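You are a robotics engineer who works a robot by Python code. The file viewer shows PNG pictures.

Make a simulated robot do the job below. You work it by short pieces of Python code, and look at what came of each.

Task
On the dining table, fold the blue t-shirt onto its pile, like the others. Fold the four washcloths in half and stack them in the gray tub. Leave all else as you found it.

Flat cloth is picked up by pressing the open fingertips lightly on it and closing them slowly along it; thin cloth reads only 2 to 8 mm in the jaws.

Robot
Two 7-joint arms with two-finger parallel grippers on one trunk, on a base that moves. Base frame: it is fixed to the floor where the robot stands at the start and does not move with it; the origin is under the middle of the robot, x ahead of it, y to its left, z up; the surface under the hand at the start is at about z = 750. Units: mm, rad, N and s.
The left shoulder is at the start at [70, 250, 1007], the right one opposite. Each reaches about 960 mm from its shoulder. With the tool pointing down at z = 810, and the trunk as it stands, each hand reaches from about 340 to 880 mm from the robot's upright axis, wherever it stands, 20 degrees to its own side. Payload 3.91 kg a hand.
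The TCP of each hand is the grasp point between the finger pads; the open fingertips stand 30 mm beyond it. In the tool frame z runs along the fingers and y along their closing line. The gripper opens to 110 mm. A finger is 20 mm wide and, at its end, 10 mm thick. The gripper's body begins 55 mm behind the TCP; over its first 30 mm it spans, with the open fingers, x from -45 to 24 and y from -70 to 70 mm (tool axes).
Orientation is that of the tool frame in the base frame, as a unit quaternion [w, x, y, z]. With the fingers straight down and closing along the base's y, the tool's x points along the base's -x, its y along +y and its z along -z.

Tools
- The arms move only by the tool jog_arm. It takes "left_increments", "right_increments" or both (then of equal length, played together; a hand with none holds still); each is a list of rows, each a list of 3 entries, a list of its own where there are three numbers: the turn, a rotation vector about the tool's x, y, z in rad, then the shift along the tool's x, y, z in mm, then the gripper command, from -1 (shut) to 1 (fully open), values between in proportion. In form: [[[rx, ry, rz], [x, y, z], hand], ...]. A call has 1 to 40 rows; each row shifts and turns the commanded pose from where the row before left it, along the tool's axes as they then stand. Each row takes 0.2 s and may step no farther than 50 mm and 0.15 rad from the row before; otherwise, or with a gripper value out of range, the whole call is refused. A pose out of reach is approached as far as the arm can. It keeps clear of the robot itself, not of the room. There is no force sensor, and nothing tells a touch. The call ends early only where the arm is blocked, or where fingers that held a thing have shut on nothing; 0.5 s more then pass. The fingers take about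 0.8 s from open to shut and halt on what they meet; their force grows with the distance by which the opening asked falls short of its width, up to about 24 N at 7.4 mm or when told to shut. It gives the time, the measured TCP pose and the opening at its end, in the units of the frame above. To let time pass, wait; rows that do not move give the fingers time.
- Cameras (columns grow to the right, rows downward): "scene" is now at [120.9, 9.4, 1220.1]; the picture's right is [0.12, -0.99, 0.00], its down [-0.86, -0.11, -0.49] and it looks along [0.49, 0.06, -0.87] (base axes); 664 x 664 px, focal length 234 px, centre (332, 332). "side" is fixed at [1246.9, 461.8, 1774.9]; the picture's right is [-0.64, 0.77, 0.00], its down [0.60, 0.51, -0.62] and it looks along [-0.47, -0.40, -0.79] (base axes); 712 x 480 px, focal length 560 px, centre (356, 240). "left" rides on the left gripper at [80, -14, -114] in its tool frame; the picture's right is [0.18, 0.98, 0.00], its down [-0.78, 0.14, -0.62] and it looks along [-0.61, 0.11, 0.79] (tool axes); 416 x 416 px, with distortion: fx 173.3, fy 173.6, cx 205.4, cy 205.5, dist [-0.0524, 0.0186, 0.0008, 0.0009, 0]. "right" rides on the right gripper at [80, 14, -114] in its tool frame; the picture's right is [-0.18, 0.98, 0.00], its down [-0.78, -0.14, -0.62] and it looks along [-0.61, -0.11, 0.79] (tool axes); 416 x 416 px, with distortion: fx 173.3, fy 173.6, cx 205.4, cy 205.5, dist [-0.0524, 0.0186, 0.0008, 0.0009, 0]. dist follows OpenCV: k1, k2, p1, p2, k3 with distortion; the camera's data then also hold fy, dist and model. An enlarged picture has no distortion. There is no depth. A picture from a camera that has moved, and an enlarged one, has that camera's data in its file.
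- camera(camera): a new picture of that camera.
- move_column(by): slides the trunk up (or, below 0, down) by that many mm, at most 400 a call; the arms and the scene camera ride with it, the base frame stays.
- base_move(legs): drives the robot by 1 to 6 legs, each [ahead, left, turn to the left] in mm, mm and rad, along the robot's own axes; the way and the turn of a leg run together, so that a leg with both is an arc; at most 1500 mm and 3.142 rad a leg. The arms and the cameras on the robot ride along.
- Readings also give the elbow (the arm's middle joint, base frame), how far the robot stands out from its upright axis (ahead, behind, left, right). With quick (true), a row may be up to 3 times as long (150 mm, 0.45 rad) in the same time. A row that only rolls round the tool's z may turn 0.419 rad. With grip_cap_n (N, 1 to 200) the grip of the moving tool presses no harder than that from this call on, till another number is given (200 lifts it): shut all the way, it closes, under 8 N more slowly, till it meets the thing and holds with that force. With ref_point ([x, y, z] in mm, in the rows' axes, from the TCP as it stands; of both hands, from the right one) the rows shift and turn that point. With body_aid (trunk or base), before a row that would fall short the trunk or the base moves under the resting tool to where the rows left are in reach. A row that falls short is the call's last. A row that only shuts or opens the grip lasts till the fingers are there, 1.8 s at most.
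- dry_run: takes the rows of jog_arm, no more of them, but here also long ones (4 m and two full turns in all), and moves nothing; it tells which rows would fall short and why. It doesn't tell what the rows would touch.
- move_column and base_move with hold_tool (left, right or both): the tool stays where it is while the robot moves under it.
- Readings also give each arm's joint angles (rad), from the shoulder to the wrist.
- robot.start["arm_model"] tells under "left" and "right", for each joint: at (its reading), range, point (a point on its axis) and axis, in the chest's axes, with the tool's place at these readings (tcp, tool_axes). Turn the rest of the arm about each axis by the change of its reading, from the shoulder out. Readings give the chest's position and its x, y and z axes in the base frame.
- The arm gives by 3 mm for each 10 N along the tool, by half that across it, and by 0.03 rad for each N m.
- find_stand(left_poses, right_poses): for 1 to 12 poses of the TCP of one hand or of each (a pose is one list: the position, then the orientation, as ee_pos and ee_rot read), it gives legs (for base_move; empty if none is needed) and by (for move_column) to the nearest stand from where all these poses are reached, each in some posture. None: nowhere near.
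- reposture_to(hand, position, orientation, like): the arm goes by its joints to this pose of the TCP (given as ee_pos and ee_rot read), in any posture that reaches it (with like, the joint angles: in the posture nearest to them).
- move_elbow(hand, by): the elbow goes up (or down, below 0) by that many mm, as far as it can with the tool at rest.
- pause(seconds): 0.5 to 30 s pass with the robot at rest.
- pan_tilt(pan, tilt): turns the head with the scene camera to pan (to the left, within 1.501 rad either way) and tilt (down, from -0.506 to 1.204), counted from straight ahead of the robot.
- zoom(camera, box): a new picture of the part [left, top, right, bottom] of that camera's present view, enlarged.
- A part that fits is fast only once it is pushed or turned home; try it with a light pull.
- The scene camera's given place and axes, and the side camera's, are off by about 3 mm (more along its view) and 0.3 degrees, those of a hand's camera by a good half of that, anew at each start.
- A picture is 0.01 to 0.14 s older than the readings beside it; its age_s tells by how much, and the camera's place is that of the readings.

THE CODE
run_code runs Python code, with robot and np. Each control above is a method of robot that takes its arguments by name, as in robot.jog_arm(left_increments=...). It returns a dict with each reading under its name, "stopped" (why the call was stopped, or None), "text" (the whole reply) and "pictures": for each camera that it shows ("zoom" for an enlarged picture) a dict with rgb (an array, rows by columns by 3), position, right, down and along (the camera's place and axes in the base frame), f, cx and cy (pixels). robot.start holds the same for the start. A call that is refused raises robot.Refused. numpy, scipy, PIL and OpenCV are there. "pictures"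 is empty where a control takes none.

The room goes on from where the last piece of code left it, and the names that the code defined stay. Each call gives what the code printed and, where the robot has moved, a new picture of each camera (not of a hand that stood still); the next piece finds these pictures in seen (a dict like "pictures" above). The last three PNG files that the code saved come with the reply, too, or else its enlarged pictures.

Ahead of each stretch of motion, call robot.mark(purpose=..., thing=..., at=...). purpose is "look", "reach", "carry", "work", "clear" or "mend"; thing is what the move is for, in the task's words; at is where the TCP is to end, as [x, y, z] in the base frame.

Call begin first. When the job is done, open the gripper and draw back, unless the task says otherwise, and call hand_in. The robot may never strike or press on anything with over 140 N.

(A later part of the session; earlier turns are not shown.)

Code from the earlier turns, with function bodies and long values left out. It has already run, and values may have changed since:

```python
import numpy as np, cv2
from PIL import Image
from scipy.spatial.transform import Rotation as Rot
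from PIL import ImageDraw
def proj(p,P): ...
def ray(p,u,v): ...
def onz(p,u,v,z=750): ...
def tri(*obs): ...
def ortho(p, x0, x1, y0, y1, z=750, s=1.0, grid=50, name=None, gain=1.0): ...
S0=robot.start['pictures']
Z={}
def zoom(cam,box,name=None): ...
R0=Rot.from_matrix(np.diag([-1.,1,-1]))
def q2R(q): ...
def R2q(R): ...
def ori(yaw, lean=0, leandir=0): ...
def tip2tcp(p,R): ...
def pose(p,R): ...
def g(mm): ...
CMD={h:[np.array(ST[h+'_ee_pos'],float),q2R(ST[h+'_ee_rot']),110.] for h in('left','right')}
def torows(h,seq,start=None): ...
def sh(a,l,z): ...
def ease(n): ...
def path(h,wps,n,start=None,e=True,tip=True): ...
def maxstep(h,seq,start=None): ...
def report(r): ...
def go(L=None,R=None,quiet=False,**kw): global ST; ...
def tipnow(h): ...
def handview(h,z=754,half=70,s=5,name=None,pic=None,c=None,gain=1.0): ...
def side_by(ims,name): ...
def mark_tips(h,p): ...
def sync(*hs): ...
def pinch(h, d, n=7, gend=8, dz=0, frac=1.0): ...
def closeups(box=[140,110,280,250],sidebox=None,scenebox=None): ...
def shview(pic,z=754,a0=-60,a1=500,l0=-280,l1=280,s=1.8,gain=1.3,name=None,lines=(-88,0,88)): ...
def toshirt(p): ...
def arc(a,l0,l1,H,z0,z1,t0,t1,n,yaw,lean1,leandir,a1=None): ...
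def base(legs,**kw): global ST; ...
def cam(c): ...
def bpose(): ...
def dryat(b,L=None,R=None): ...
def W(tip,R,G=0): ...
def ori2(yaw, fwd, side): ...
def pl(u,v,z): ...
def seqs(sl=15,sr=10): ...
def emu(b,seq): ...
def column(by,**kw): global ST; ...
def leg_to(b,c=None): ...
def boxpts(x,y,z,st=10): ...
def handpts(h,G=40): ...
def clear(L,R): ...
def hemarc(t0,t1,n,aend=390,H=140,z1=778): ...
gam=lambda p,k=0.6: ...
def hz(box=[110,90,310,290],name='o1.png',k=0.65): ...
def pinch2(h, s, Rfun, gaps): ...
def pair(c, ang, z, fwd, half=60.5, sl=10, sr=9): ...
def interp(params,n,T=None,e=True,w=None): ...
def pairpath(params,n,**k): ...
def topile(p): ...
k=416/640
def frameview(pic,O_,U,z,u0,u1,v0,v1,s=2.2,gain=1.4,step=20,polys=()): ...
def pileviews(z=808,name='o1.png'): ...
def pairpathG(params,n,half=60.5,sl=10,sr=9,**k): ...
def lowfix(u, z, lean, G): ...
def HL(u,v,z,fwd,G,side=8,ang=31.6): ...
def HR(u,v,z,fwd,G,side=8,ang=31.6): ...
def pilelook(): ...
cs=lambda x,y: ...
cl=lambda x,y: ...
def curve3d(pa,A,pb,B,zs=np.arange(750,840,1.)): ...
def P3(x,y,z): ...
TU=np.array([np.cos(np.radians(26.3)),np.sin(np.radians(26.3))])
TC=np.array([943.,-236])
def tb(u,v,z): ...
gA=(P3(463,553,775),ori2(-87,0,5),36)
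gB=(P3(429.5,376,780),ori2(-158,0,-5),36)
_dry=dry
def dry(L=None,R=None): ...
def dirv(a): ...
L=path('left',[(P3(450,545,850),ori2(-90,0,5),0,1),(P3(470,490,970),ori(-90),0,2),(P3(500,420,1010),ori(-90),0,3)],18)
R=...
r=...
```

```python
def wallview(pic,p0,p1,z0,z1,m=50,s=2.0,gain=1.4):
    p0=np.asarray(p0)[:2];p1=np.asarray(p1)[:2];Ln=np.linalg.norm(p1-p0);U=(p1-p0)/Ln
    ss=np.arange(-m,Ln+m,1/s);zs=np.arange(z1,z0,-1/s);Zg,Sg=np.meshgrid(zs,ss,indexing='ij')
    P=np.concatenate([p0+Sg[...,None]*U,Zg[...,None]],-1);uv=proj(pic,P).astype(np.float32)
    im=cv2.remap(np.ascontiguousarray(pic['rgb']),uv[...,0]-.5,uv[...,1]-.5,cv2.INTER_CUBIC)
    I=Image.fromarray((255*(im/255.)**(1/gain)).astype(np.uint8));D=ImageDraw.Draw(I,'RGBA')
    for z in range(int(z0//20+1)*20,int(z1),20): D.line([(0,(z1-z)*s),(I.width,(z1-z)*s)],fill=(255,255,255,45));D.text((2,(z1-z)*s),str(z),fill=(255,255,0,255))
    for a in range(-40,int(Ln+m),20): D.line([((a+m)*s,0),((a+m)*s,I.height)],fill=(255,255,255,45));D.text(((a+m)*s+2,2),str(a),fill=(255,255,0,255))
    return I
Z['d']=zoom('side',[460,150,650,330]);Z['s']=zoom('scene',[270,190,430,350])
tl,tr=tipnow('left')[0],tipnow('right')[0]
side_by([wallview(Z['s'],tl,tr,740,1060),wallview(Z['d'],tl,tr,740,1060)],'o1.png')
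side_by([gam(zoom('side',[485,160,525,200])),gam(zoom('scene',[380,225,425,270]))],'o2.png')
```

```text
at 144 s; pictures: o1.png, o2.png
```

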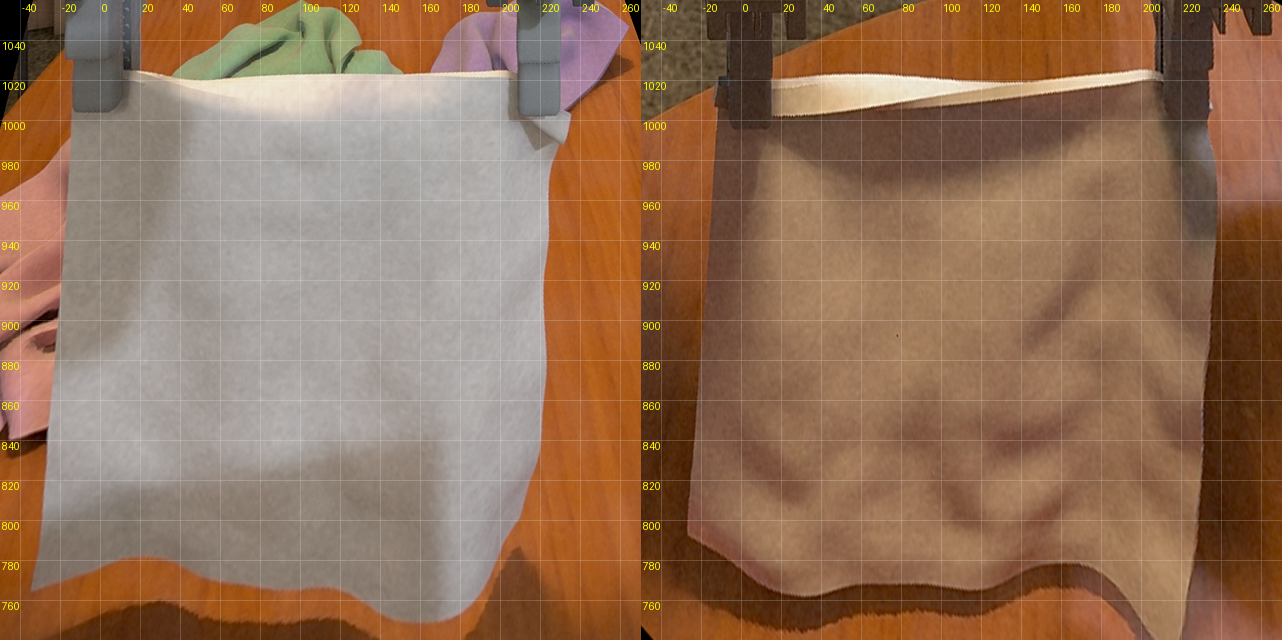

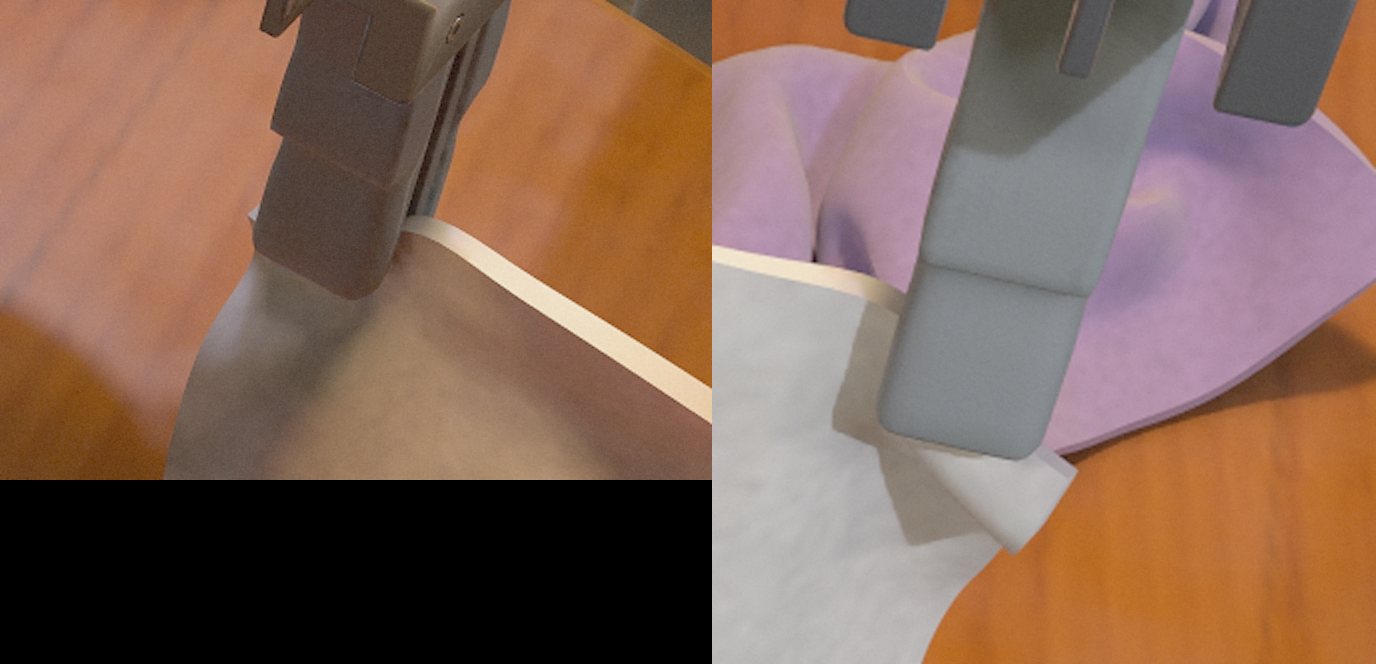

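```python
a=zoom('left',[0,50,130,240]);b=zoom('side',[500,120,630,220]);c=zoom('right',[0,80,130,210])
side_by([gam(a,.5).resize((640,640)),gam(c,.5).resize((640,640))],'o1.png');gam(b,.5).save('o2.png')
ortho(S0['side'],50,1300,-800,800,z=750,s=0.7,grid=100,name='o3.png',gain=1.4)
```

```text
at 144 s; pictures: o1.png, o2.png, o3.png
```

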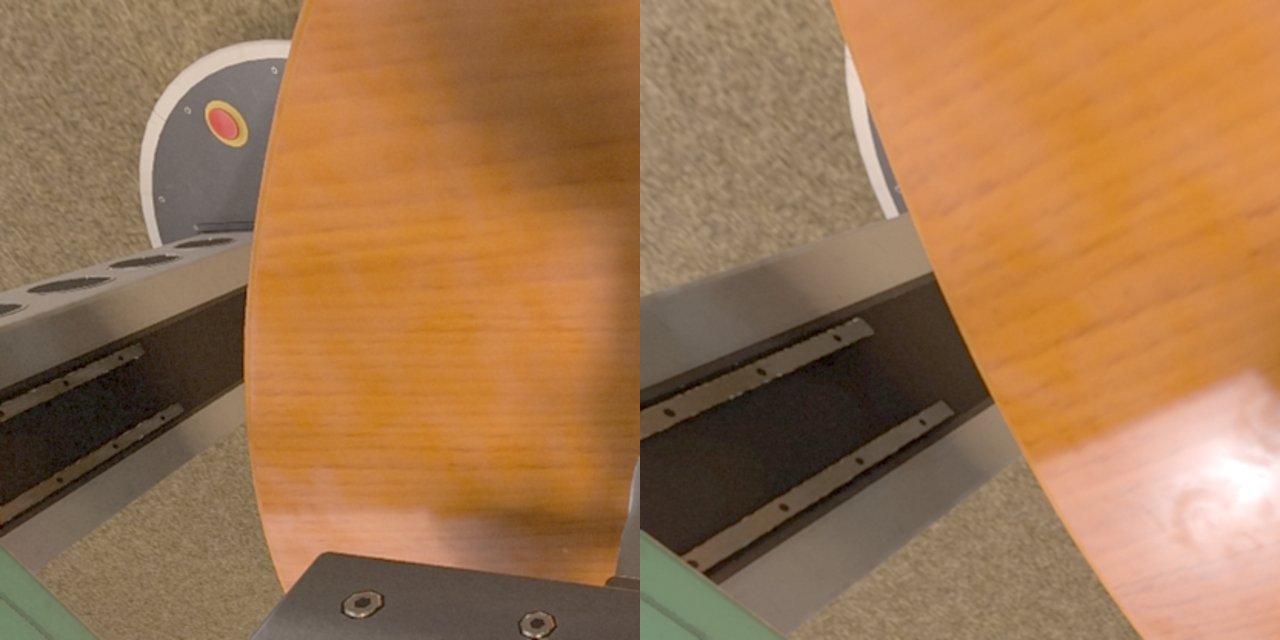

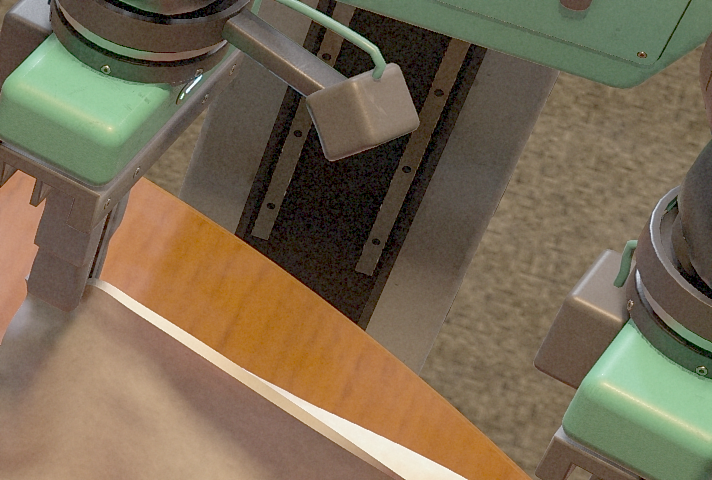

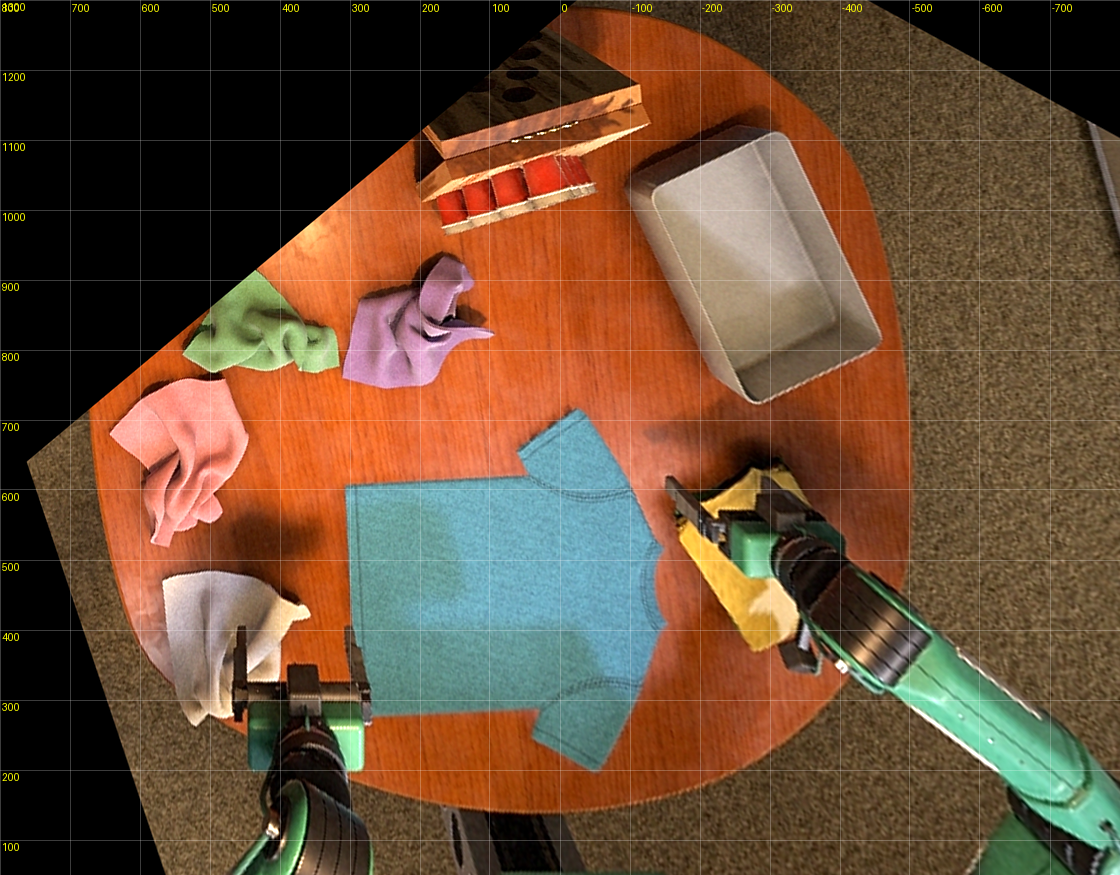

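```python
def torobot(p):
    b=bpose();return Rot.from_euler('z',-b[2]).apply(np.asarray(p)-[b[0],b[1],0]).round()
for A,B,C in [((138,351),(367,274),(868-640,327)),((178,411),(260,237),(947-640,410))]:
    X,e=tri((a,A[0]*k,A[1]*k),(b,*B),(c,C[0]*k,C[1]*k));print(torobot(X),e)
EDGE=np.array([(300,530),(250,440),(190,300),(150,150),(138,40),(145,-70),(175,-200),(240,-320),(330,-410),(440,-480),(560,-503),(750,-498),(900,-472),(1080,-420),(1200,-300)],float)
ED=np.vstack([np.linspace(EDGE[i],EDGE[i+1],20) for i in range(len(EDGE)-1)])
print('axis to edge now',np.linalg.norm(ED-bpose()[:2],axis=1).min())
for b_ in [(360,-590,0.85),(380,-600,0.85),(400,-620,0.9),(420,-630,0.95)]: print(b_,np.linalg.norm(ED-b_[:2],axis=1).min())
side_by([frameview(Z['d_tub'],TC,TU,z,-190,190,-130,130,s=2,step=20) for z in (829,754)],'o1.png')
```

```text
[-43.  28. 604.] [6.5 4.9 1.9]
[-42. -37. 606.] [6.2 5.2 1.1]
axis to edge now 138.93138594284588
(360, -590, 0.85) 135.76193111125878
(380, -600, 0.85) 134.16407864998737
(400, -620, 0.9) 145.60219778561037
(420, -630, 0.95) 151.0987367744934
at 144 s; pictures: o1.png
```

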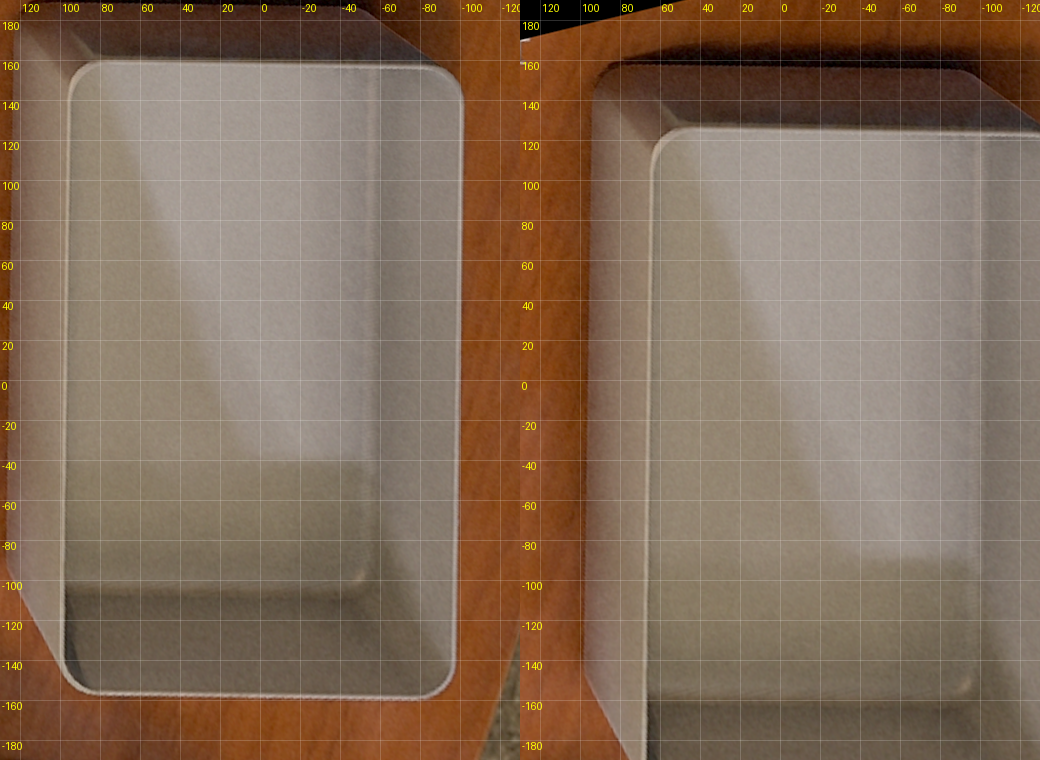

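```python
TU=dirv(25.6);TV=np.array([-TU[1],TU[0]])
def standof(r):
    if r.get('legs') is None: return None
    c=bpose().copy()
    for l in r['legs']:
        a_=c[2]+l[2]/2;kk=np.sinc(l[2]/2/np.pi)
        c+=[kk*(np.cos(a_)*l[0]-np.sin(a_)*l[1]),kk*(np.sin(a_)*l[0]+np.cos(a_)*l[1]),l[2]]
    return c.round(2),r.get('by')
Rt=ori(25.6)
for zz in ([1030,810],[1120,810]):
    r=robot.find_stand(left_poses=[pose(tb(-110,v,z),Rt) for v,z in((-55,zz[0]),(60,900),(-55,zz[1]))],right_poses=[pose(tb(110,v,z),Rt) for v,z in((-55,zz[0]),(60,900),(-55,zz[1]))]);print(r['text'],standof(r))
r=robot.find_stand(left_poses=[pose([1250,250,850],R0)],right_poses=[pose([1250,50,850],R0)]);print(r['text'],standof(r))
r=robot.find_stand(right_poses=[pose([1017,-138,850],R0)]);print(r['text'],standof(r))
r=robot.find_stand(left_poses=[pose([950,-100,850],R0)],right_poses=[pose([900,-300,850],R0)]);print(r['text'],standof(r))
```

```text
legs: [[450.0, -900.0, 0.0], [0.0, 0.0, 0.524]]
by: 100.0 (array([ 637.88, -614.13,    0.73]), 100.0)
legs: [[450.0, -900.0, 0.0], [0.0, 0.0, 0.524]]
by: 100.0 (array([ 637.88, -614.13,    0.73]), 100.0)
legs: None
by: None None
legs: [[75.0, -75.0, 0.0], [0.0, 0.0, 0.524]]
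by: 0.0 (array([102.06, 116.73,   0.73]), 0.0)
legs: [[450.0, -900.0, 0.0]]
by: 0.0 (array([ 6.3788e+02, -6.1413e+02,  2.1000e-01]), 0.0)
at 144 s; pictures: scene, side
```

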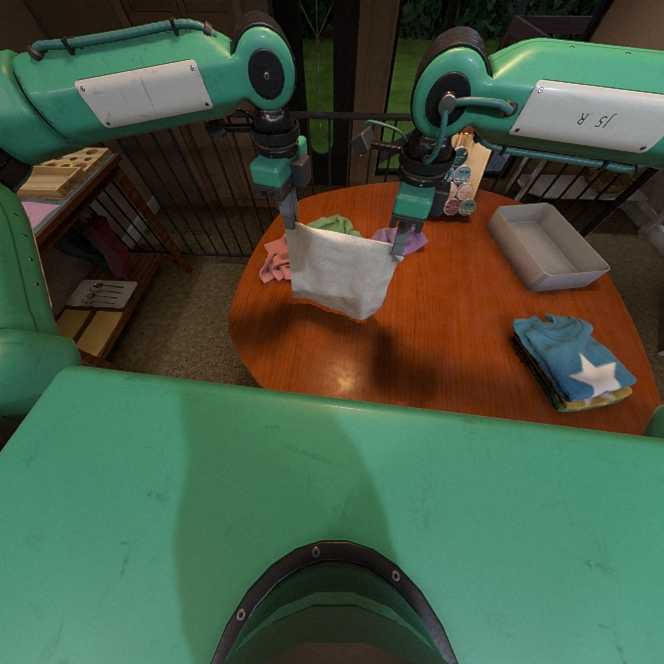

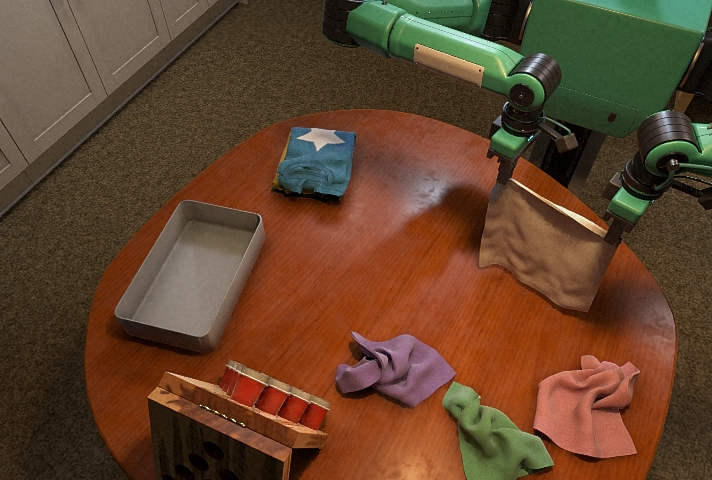

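```python
I=ortho(S0['side'],-1200,1500,-2000,900,z=0,s=0.33,grid=200,gain=1.7);D=ImageDraw.Draw(I)
D.line([((900-q[1])*.33,(1500-q[0])*.33) for q in EDGE],fill=(0,255,255),width=2);I.save('o1.png')
res=[]
for x,y in [(700,-700),(800,-600),(800,-400),(900,-500),(700,-900),(600,-1000),(850,-250),(900,-100),(950,0)]:
    r=robot.find_stand(left_poses=[pose([x,y,850],R0)]);print((x,y),standof(r))
for x,y in [(1100,-400),(1150,-200),(1200,-600),(1100,-800),(1000,-500)]:
    r=robot.find_stand(right_poses=[pose([x,y,850],R0)]);print((x,y),standof(r))
```

```text
(700, -700) (array([ 2.5546e+02, -6.1742e+02,  2.1000e-01]), 0.0)
(800, -600) (array([ 2.5546e+02, -6.1742e+02,  2.1000e-01]), 100.0)
(800, -400) (array([ 1.5137e+02, -4.8593e+02, -6.0000e-02]), 0.0)
(900, -500) (array([ 3.4422e+02, -6.7549e+02,  2.1000e-01]), 0.0)
(700, -900) (array([ 2.7081e+02, -6.9083e+02,  2.1000e-01]), 0.0)
(600, -1000) (array([ 2.7081e+02, -6.9083e+02, -6.0000e-02]), 0.0)
(850, -250) (array([  74.66, -118.86,   -0.84]), 0.0)
(900, -100) (array([  74.66, -118.86,   -0.84]), 0.0)
(950, 0) (array([102.06, 116.73,  -0.84]), 0.0)
(1100, -400) (array([ 7.1129e+02, -5.9878e+02,  2.1000e-01]), 0.0)
(1150, -200) (array([ 8.5812e+02, -5.6810e+02,  4.7000e-01]), 0.0)
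(1200, -600) (array([ 6.3788e+02, -6.1413e+02,  2.1000e-01]), 0.0)
(1100, -800) (array([ 4.1763e+02, -6.6015e+02,  2.1000e-01]), 0.0)
(1000, -500) (array([ 4.1763e+02, -6.6015e+02,  2.1000e-01]), 0.0)
at 144 s; pictures: scene, side, o1.png
```

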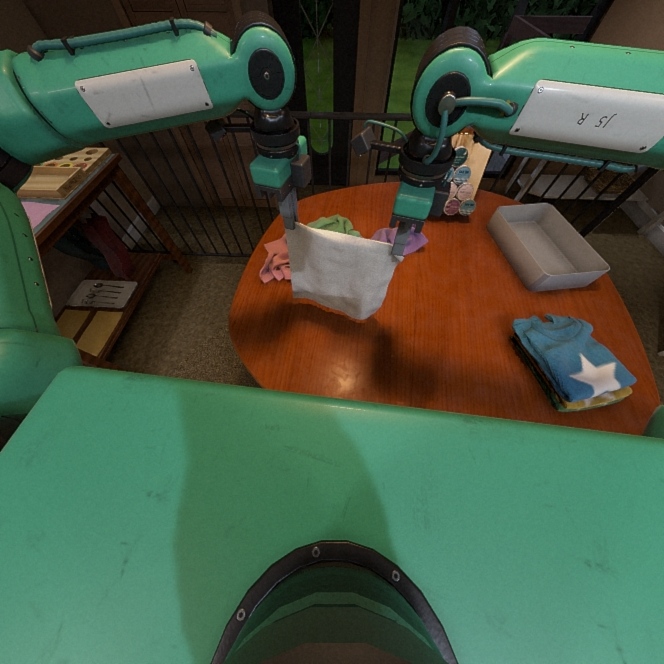

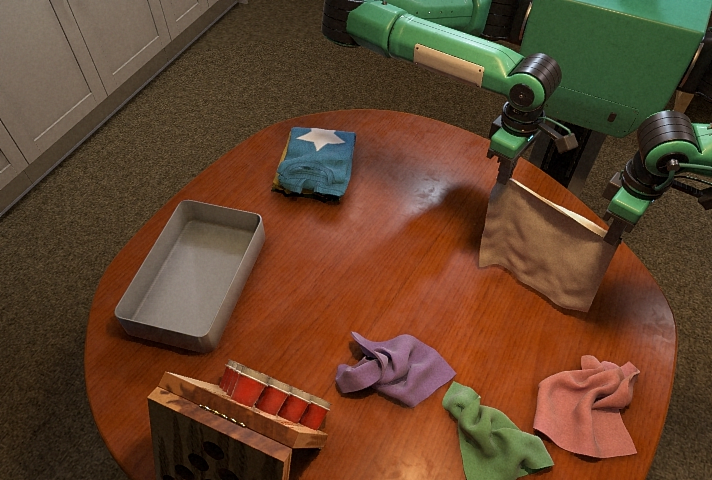

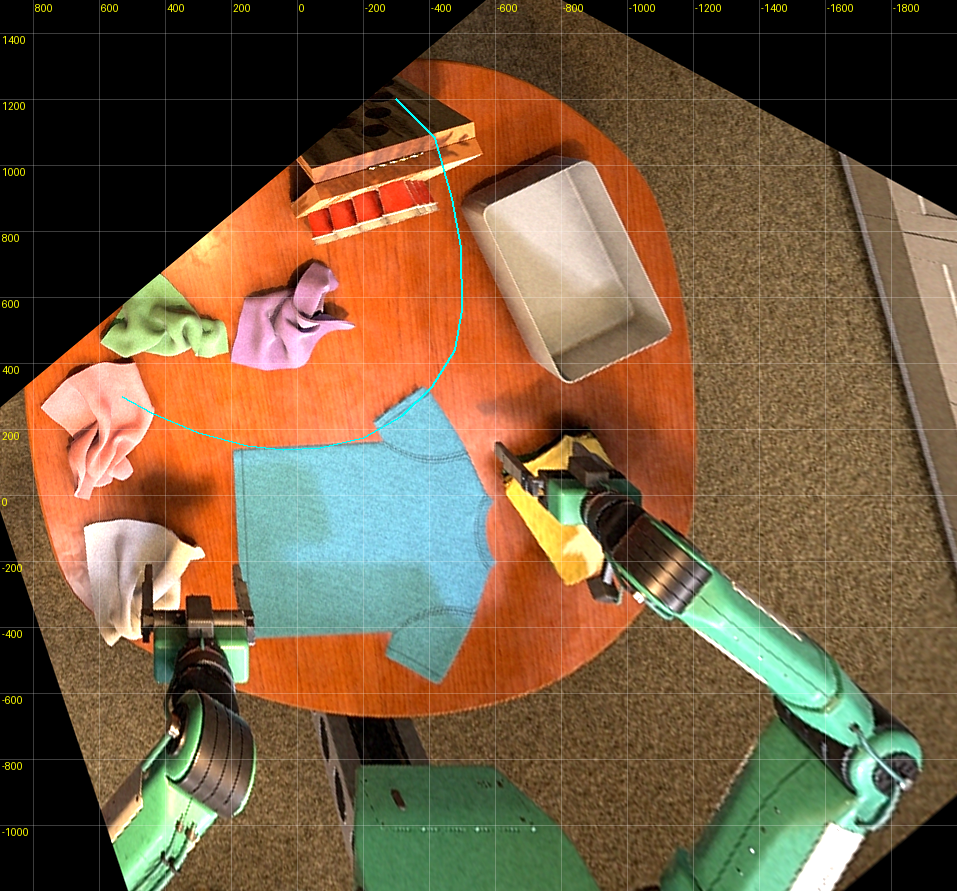

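```python
def route(pts):
    c=bpose();legs=[]
    for p in pts: legs.append(leg_to(p,c));c=np.array(p,float)
    return legs
TUBSTAND=(520,-700,1.0)
OUT=[(-10,-230,0.35),(55,-520,0.55),(240,-695,0.8),TUBSTAND]
def tpair(v,z,lean=0,half=109,dz=0,dv=0,u=0,G=0,yl=25.6,yr=25.6):
    # left hand at the tub's near end, right at its far end; lean toward +v
    return W(tb(u-half,v,z),ori(yl,lean,115.6),G),W(tb(u+half,v+dv,z+dz),ori(yr,lean,115.6),G)
ws=[tpair(78,1100),tpair(78,1000),tpair(-63,875),tpair(48,768,10)]
dryat((*TUBSTAND,90),[w[0] for w in ws],[w[1] for w in ws])
robot.mark(purpose='carry',thing='white washcloth',at=[float(v) for v in tb(109,50,800)])
column(90)
r=base(route(OUT))
```

```text
every row is in reach
left tip [ 500.9  419.4 1099.2] err [0. 0. 0.] roterr [0. 0. 0.] gap 5.9 q [1.873, 0.675, -1.609, 1.899, 1.843, -1.641, -0.55] elb [287.1, 722.0, 1292.1]
right tip [ 500.   199.7 1098.7] err [0. 0. 0.] roterr [0. 0. 0.] gap 2.5 q [1.888, 0.529, -1.592, 1.965, -1.267, 1.595, 0.073] elb [502.0, -172.0, 1306.0]
t 145.4 stopped None base [13.3, 174.8, 0.206] chest [19.0, 171.9, 1195.0]
left tip [ 683.5 -179.3 1099.9] err [0. 0. 0.] roterr [0. 0. 0.] gap 5.9 q [1.873, 0.677, -1.607, 1.899, 1.841, -1.637, -0.55] elb [316.0, -121.2, 1291.9]
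right tip [ 840.6 -333.4 1099.2] err [0. 0. 0.] roterr [0. 0. 0.] gap 2.5 q [1.89, 0.529, -1.59, 1.963, -1.267, 1.597, 0.072] elb [1105.9, -591.8, 1307.1]
t 152.9 stopped None base [520.7, -705.1, 1.009] chest [523.8, -697.1, 1195.2]
at 153 s; pictures: scene, right, left, side
```

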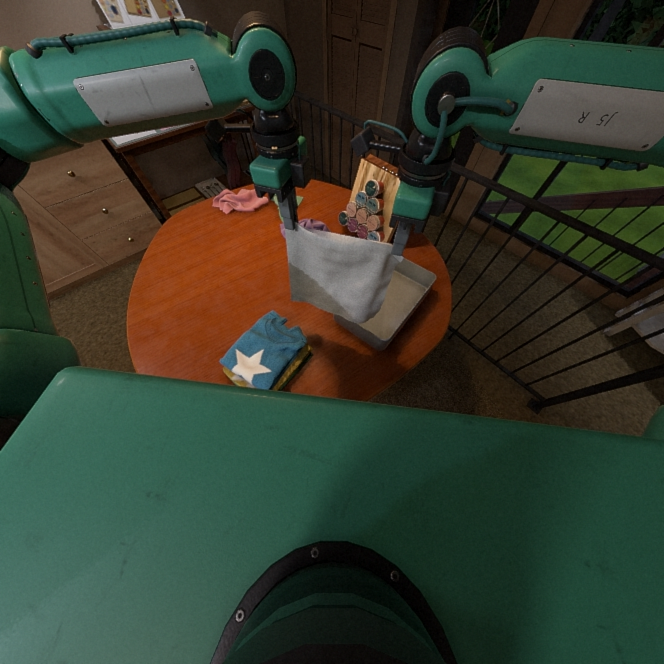

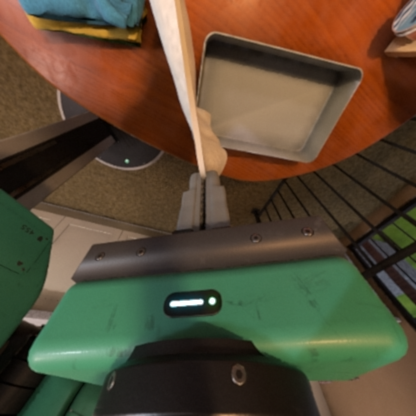

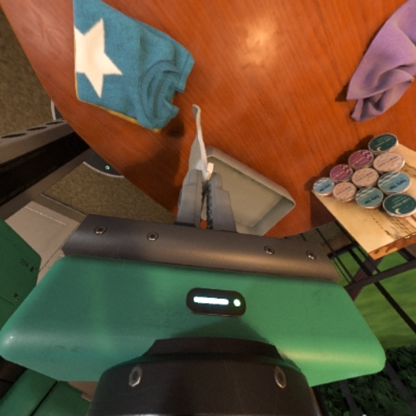

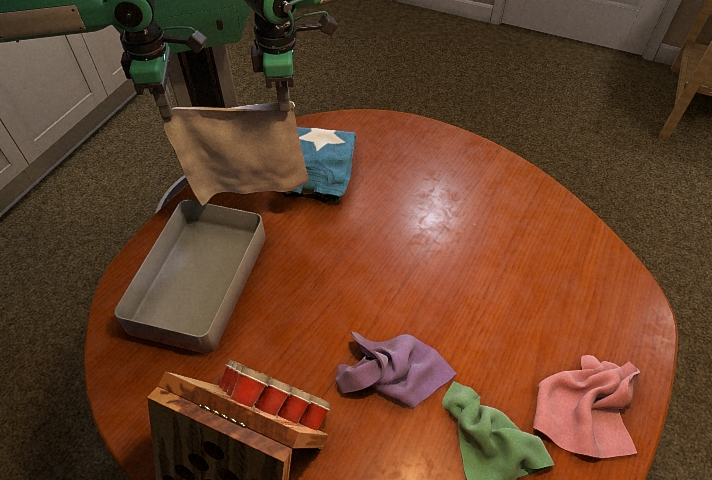

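```python
def totub(p): d=np.asarray(p)[:2]-TC; return np.r_[d@TU,d@TV,p[2]].round(1)
def line2(h_from,params,n,**k):
    pass
def twohand(params,n,yoffL=0,yoffR=0,**k):
    # params: x,y,z,direction left->right (deg),half spacing,lean toward the left normal,dz,dn (right minus left),gap
    Q=interp(params,n,**k);L=[];R=[]
    for x,y,z,a_,hf,ln,dz,dn,G in Q:
        U=dirv(a_);N=dirv(a_+90);c=np.array([x,y])
        L.append(W(np.r_[c-hf*U-dn/2*N,z-dz/2],ori(a_+yoffL,ln,a_+90),G));R.append(W(np.r_[c+hf*U+dn/2*N,z+dz/2],ori(a_+yoffR,ln,a_+90),G))
    return L,R
def nowpair(ln=0,G=0):
    a_=CMD['left'][0]+CMD['left'][1].apply([0,0,30]);b_=CMD['right'][0]+CMD['right'][1].apply([0,0,30]);c=(a_+b_)/2;d=b_-a_
    return [*c,np.degrees(np.arctan2(d[1],d[0])),np.linalg.norm(d[:2])/2,ln,d[2],0,G]
def TP(v,z,ln=0,dz=0,dn=0,G=0,u=0,hf=108.5): return [*tb(u,v,z),25.6,hf,ln,dz,dn,G]
p=cam('right');frameview(p,TC,TU,829,-190,190,-130,130,s=1.8,polys=[[(159,99),(159,-99),(-159,-99),(-159,99)]]).save('o3.png')
L,R=twohand([nowpair(),TP(68,1092,dz=14,u=3)],16)
print(nowpair(),maxstep('left',L),maxstep('right',R),min(clear(L,R)));r=dry(L,R)
if 'every row is in reach' in r['text']:
    r=go(L,R)
    Z['d']=zoom('side',[60,120,340,380]);Z['s']=zoom('scene',[310,170,510,370]);side_by([gam(Z['d'],.7),gam(Z['s'],.7)],'o2.png');hz(box=[90,40,330,280])
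```

```text
[np.float64(762.0164558977743), np.float64(-256.33916928995757), np.float64(1099.550060033831), np.float64(-44.46414345171131), np.float64(110.04665959660349), 0, np.float64(-0.6999999796369138), 0, 0] (np.float64(12.715741262667184), np.float64(0.09523660817192722)) (np.float64(21.861605007535097), np.float64(0.09523660817192722)) 44
every row is in reach
left tip [ 817.7 -221.3 1085.8] err [-0.9 -1.1  0.8] roterr [ 0.3 -0.2 -0.1] gap 5.9 q [1.899, 0.323, -1.698, 1.637, 1.871, -1.527, 0.731] elb [453.0, -141.9, 1316.9]
right tip [1013.1 -127.7 1099.6] err [-1.  -1.2  0.6] roterr [-0.   0.1 -0.2] gap 2.5 q [1.759, 0.258, -1.573, 0.969, -1.447, 1.71, -1.862] elb [1046.2, -497.1, 1269.0]
t 160.4 stopped None base [520.6, -705.2, 1.011] chest [523.7, -697.0, 1194.9]
at 161 s; pictures: scene, right, left, side, o3.png, o2.png, o1.png
```

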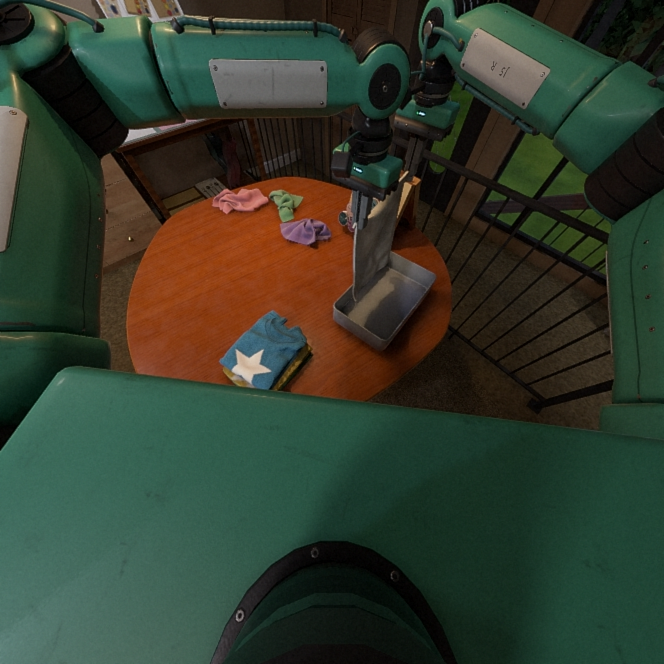

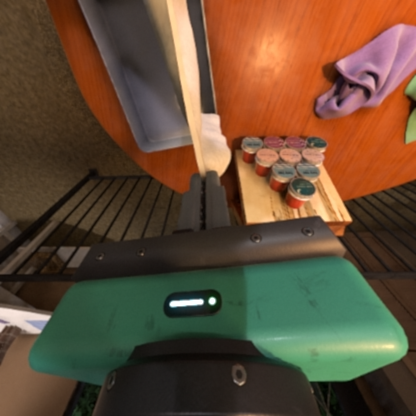

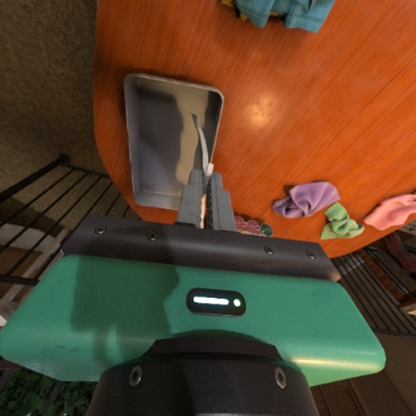

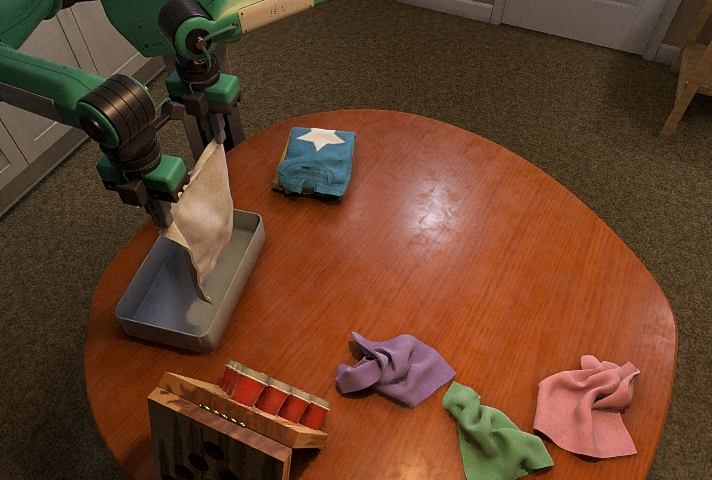

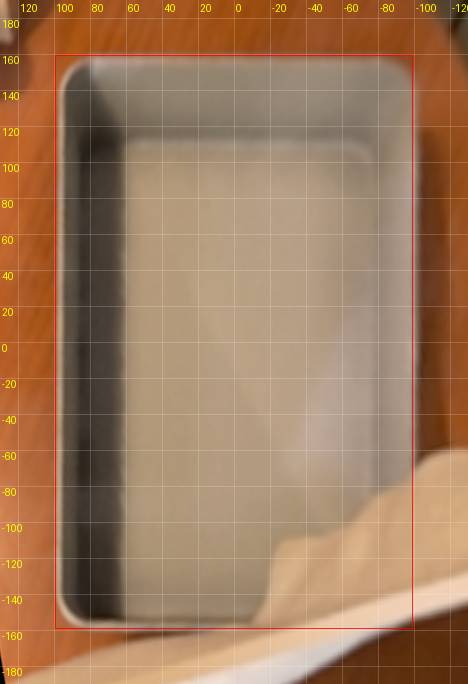

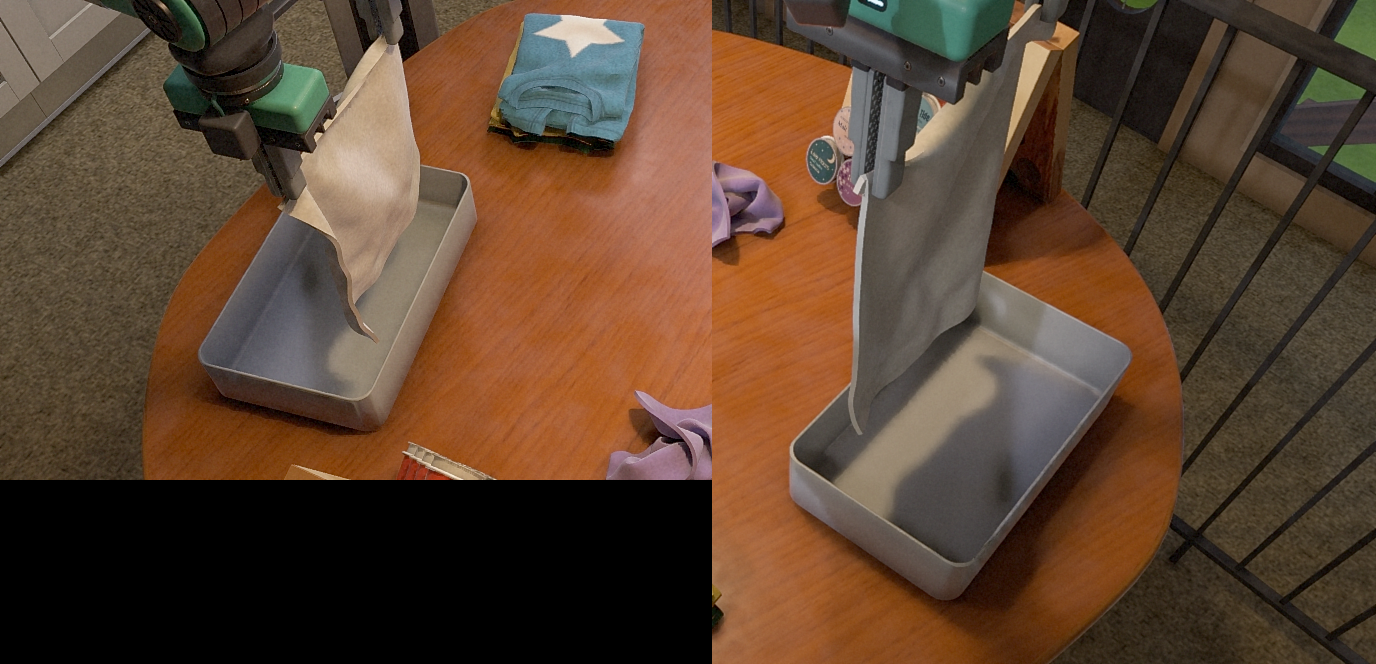

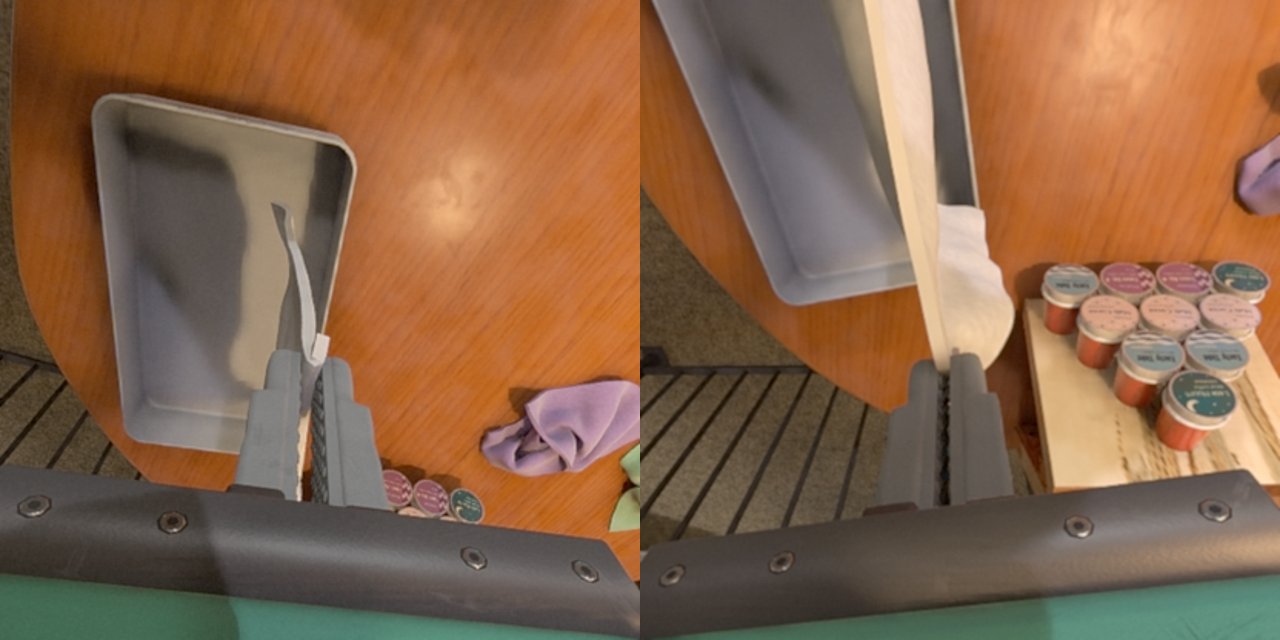

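```python
X,e=tri((Z['s'],861-712,433),(Z['l'],272*k,203*k));print(totub(X),e)
X,e=tri((Z['d'],378,343),(Z['r'],(984-640)*k,210*k));print(totub(X),e)
print(totub(tipnow('left')[0]),totub(tipnow('right')[0]))
```

```text
[-121.4   40.2  867.5] [1.5 1.5]
[104.2  96.8 861. ] [2.1 2.1]
[-106.6   67.4 1085.8] [ 110.    67.3 1099.6]
at 161 s; pictures: none, as the robot has not moved
```

```python
def tubpath(params,n,**k):
    # rows: v, z, lean, dz(right-left), dv(right-left), gap, u, half
    Q=interp(params,n,**k);L=[];R=[]
    for v,z,ln,dz,dv,G,u,hf in Q:
        h2=np.sqrt(max(hf**2-(dv/2)**2,1));yaw=25.6+np.degrees(np.arctan2(dv/2,h2))
        L.append(W(tb(u-h2,v-dv/2,z-dz/2),ori(yaw+YO[0],ln,115.6),G));R.append(W(tb(u+h2,v+dv/2,z+dz/2),ori(yaw+YO[1],ln,115.6),G))
    return L,R
YO=[0,0]
PP=[[68,1092,0,14,0,0,3,108.5],[70,1050,0,19,-36,0,5,108.5],[76,990,0,19,-38,0,5,108.5],[66,979,0,19,-34,0,5,108.5],[30,969,-3,19,-15,0,5,108.5],[-20,936,-5,19,0,0,5,108.5],[-60,888,-5,19,0,0,5,108.5]]
L,R=tubpath(PP,24,w=[1,1,0,0,0.5,0,0,0]);print(maxstep('left',L),maxstep('right',R));r=dry(L,R)
robot.mark(purpose='work',thing='white washcloth',at=[float(v) for v in tb(109,50,800)])
def tublook(z=757):
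    Z['d']=zoom('side',[80,160,300,370]);Z['s']=zoom('scene',[320,220,460,360]);Z['l']=cam('left');Z['r']=cam('right')
    side_by([gam(Z['d'],.7),gam(Z['s'],.6)],'o2.png')
    side_by([frameview(p,TC,TU,z,-180,180,-120,120,s=1.7,gain=1.6,polys=[[(155,95),(155,-95),(-155,-95),(-155,95)]]) for p in (Z['s'],Z['l'],Z['r'])],'o1.png')
if 'every row is in reach' in r['text']:
    r=go(L,R);tublook()
```

```text
(np.float64(19.20353266720816), np.float64(0.04303474187396644)) (np.float64(14.141516536919584), np.float64(0.04303474187396644))
every row is in reach
left tip [ 874.6 -335.6  878.6] err [-1.1 -0.7  0.1] roterr [-0.1 -0.2  0.1] gap 5.9 q [1.641, 0.01, -1.897, 1.618, 1.578, -1.312, 1.047] elb [575.1, -179.0, 1219.1]
right tip [1069.4 -241.4  898.2] err [-1.8 -0.2  0.7] roterr [-0.3  0.1 -0. ] gap 2.5 q [1.504, 0.654, -1.667, 1.445, -1.588, 1.346, -1.792] elb [1138.2, -621.9, 1174.1]
t 167.7 stopped None base [520.6, -705.2, 1.011] chest [524.8, -698.0, 1197.1]
at 168 s; pictures: scene, right, left, side, o2.png, o1.png
```

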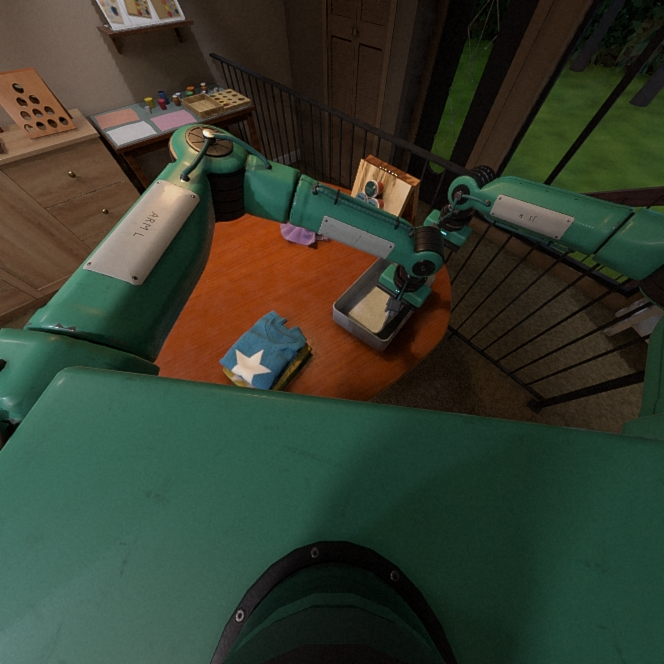

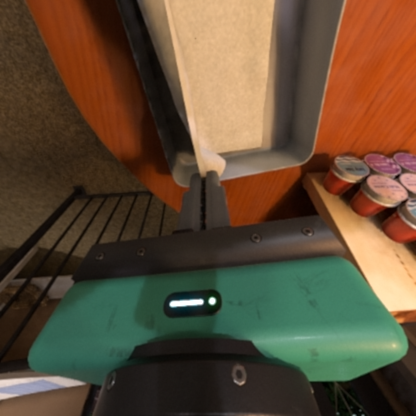

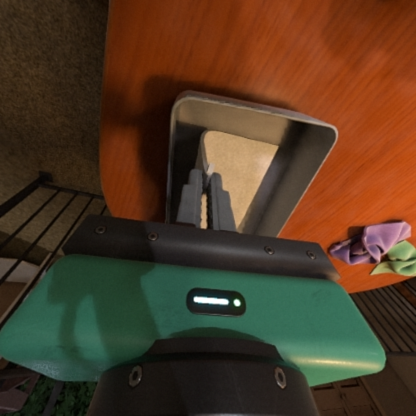

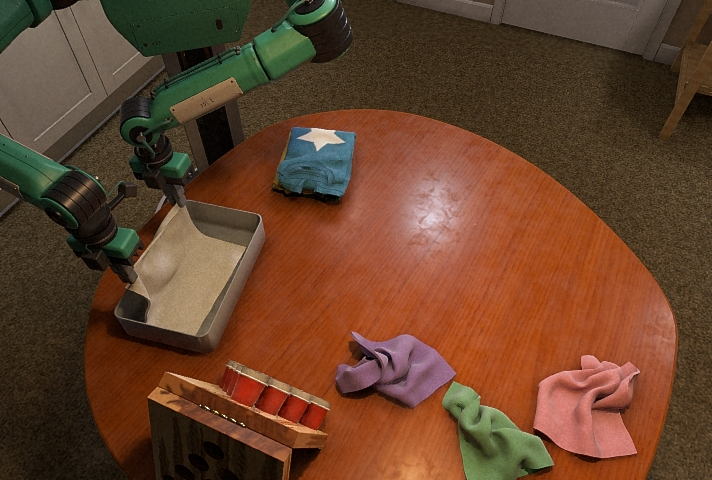

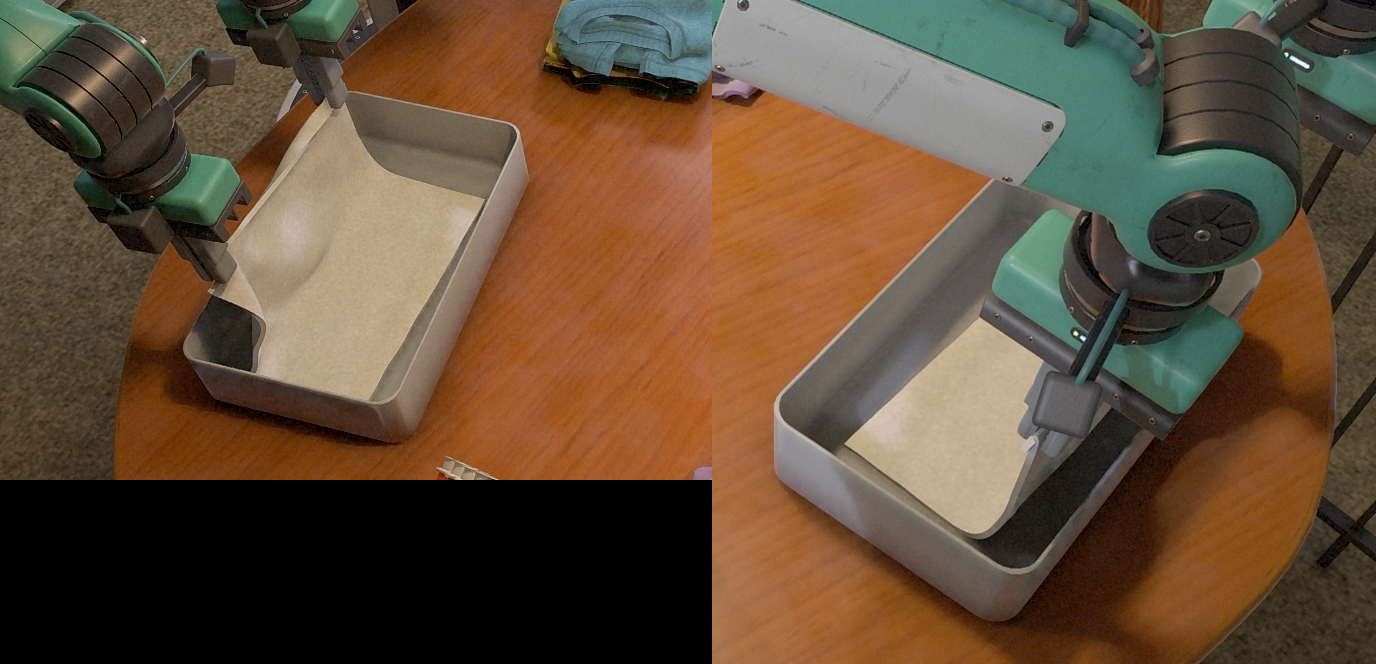

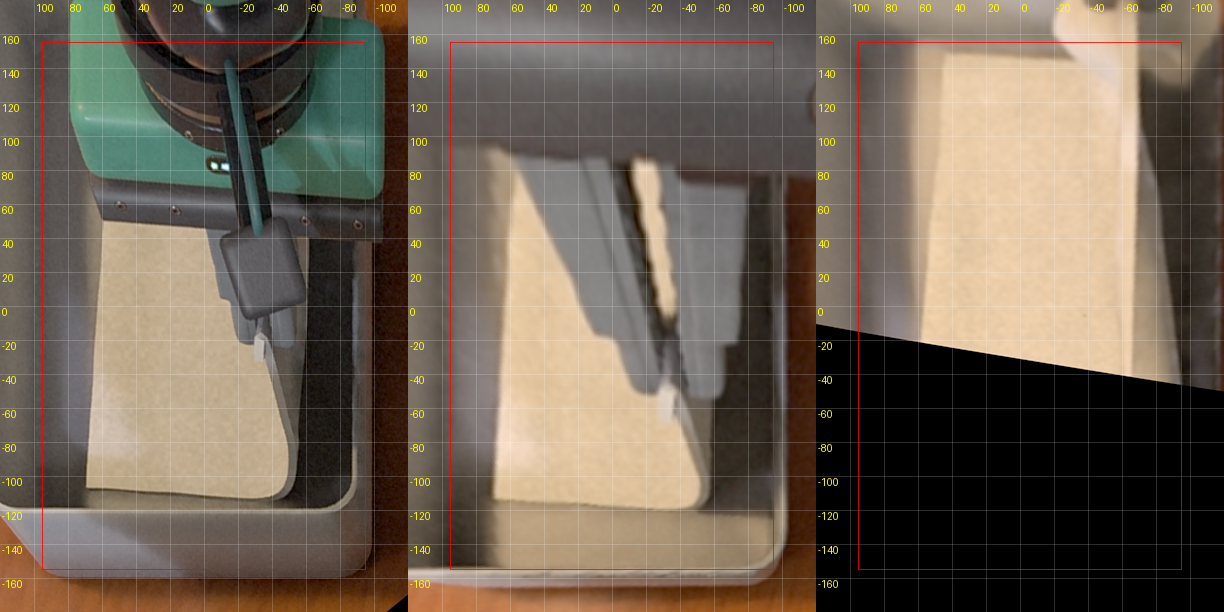

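```python
def tubLR(Lw,Rw,n,yaw=None,T=None,e=True):
    # waypoints per hand: u,v,z,lean,gap ; starts from the present command
    out=[]
    cur=[]
    for h in('left','right'):
        t=totub(CMD[h][0]+CMD[h][1].apply([0,0,30]));w=-CMD[h][1].apply([0,0,1]);cur.append([*t,np.degrees(np.arcsin(w[:2]@TV)),CMD[h][2]])
    Q=interp([cur[0]+cur[1]]+[list(a)+list(b) for a,b in zip(Lw,Rw)],n,T=T,e=e,w=[1,1,1,0,0,1,1,1,0,0])
    L=[];R=[]
    for q in Q:
        yw=25.6+np.degrees(np.arctan2(q[6]-q[1],q[5]-q[0])) if yaw is None else yaw
        L.append(W(tb(*q[:3]),ori(yw+YO[0],q[3],115.6),q[4]));R.append(W(tb(*q[5:8]),ori(yw+YO[1],q[8],115.6),q[9]))
    return L,R
Lw=[(-103,-57,864,-3,0),(-101,-20,848,3,0),(-99,15,818,9,0),(-98,33,791,12,0),(-97,39,772,12,0)]
Rw=[(114,-70,878,-3,0),(116,-30,860,3,0),(118,7,826,9,0),(119,25,794,12,0),(119,31,772,12,0)]
L,R=tubLR(Lw,Rw,14);r=dry(L,R)
if 'every row is in reach' in r['text']:
    r=go(L,R);tublook(760);hz(box=[100,60,320,280],name='o3.png')
```

```text
every row is in reach
left tip [ 839.  -243.3  772.7] err [ 0.2 -0.6  0.7] roterr [-0.  -0.1  0.1] gap 5.6 q [1.405, 0.276, -1.881, 1.489, 1.607, -1.072, 0.597] elb [478.0, -136.0, 1124.9]
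right tip [1034.7 -156.3  772.9] err [-2.2  0.2  1. ] roterr [ 0.2 -0.1  0.1] gap 2.5 q [1.36, 0.154, -1.78, 0.766, -1.628, 1.44, -1.901] elb [1012.8, -472.0, 1108.1]
t 171.5 stopped None base [520.6, -705.2, 1.011] chest [523.8, -696.7, 1195.1]
at 172 s; pictures: scene, right, left, side, o2.png, o1.png, o3.png
```

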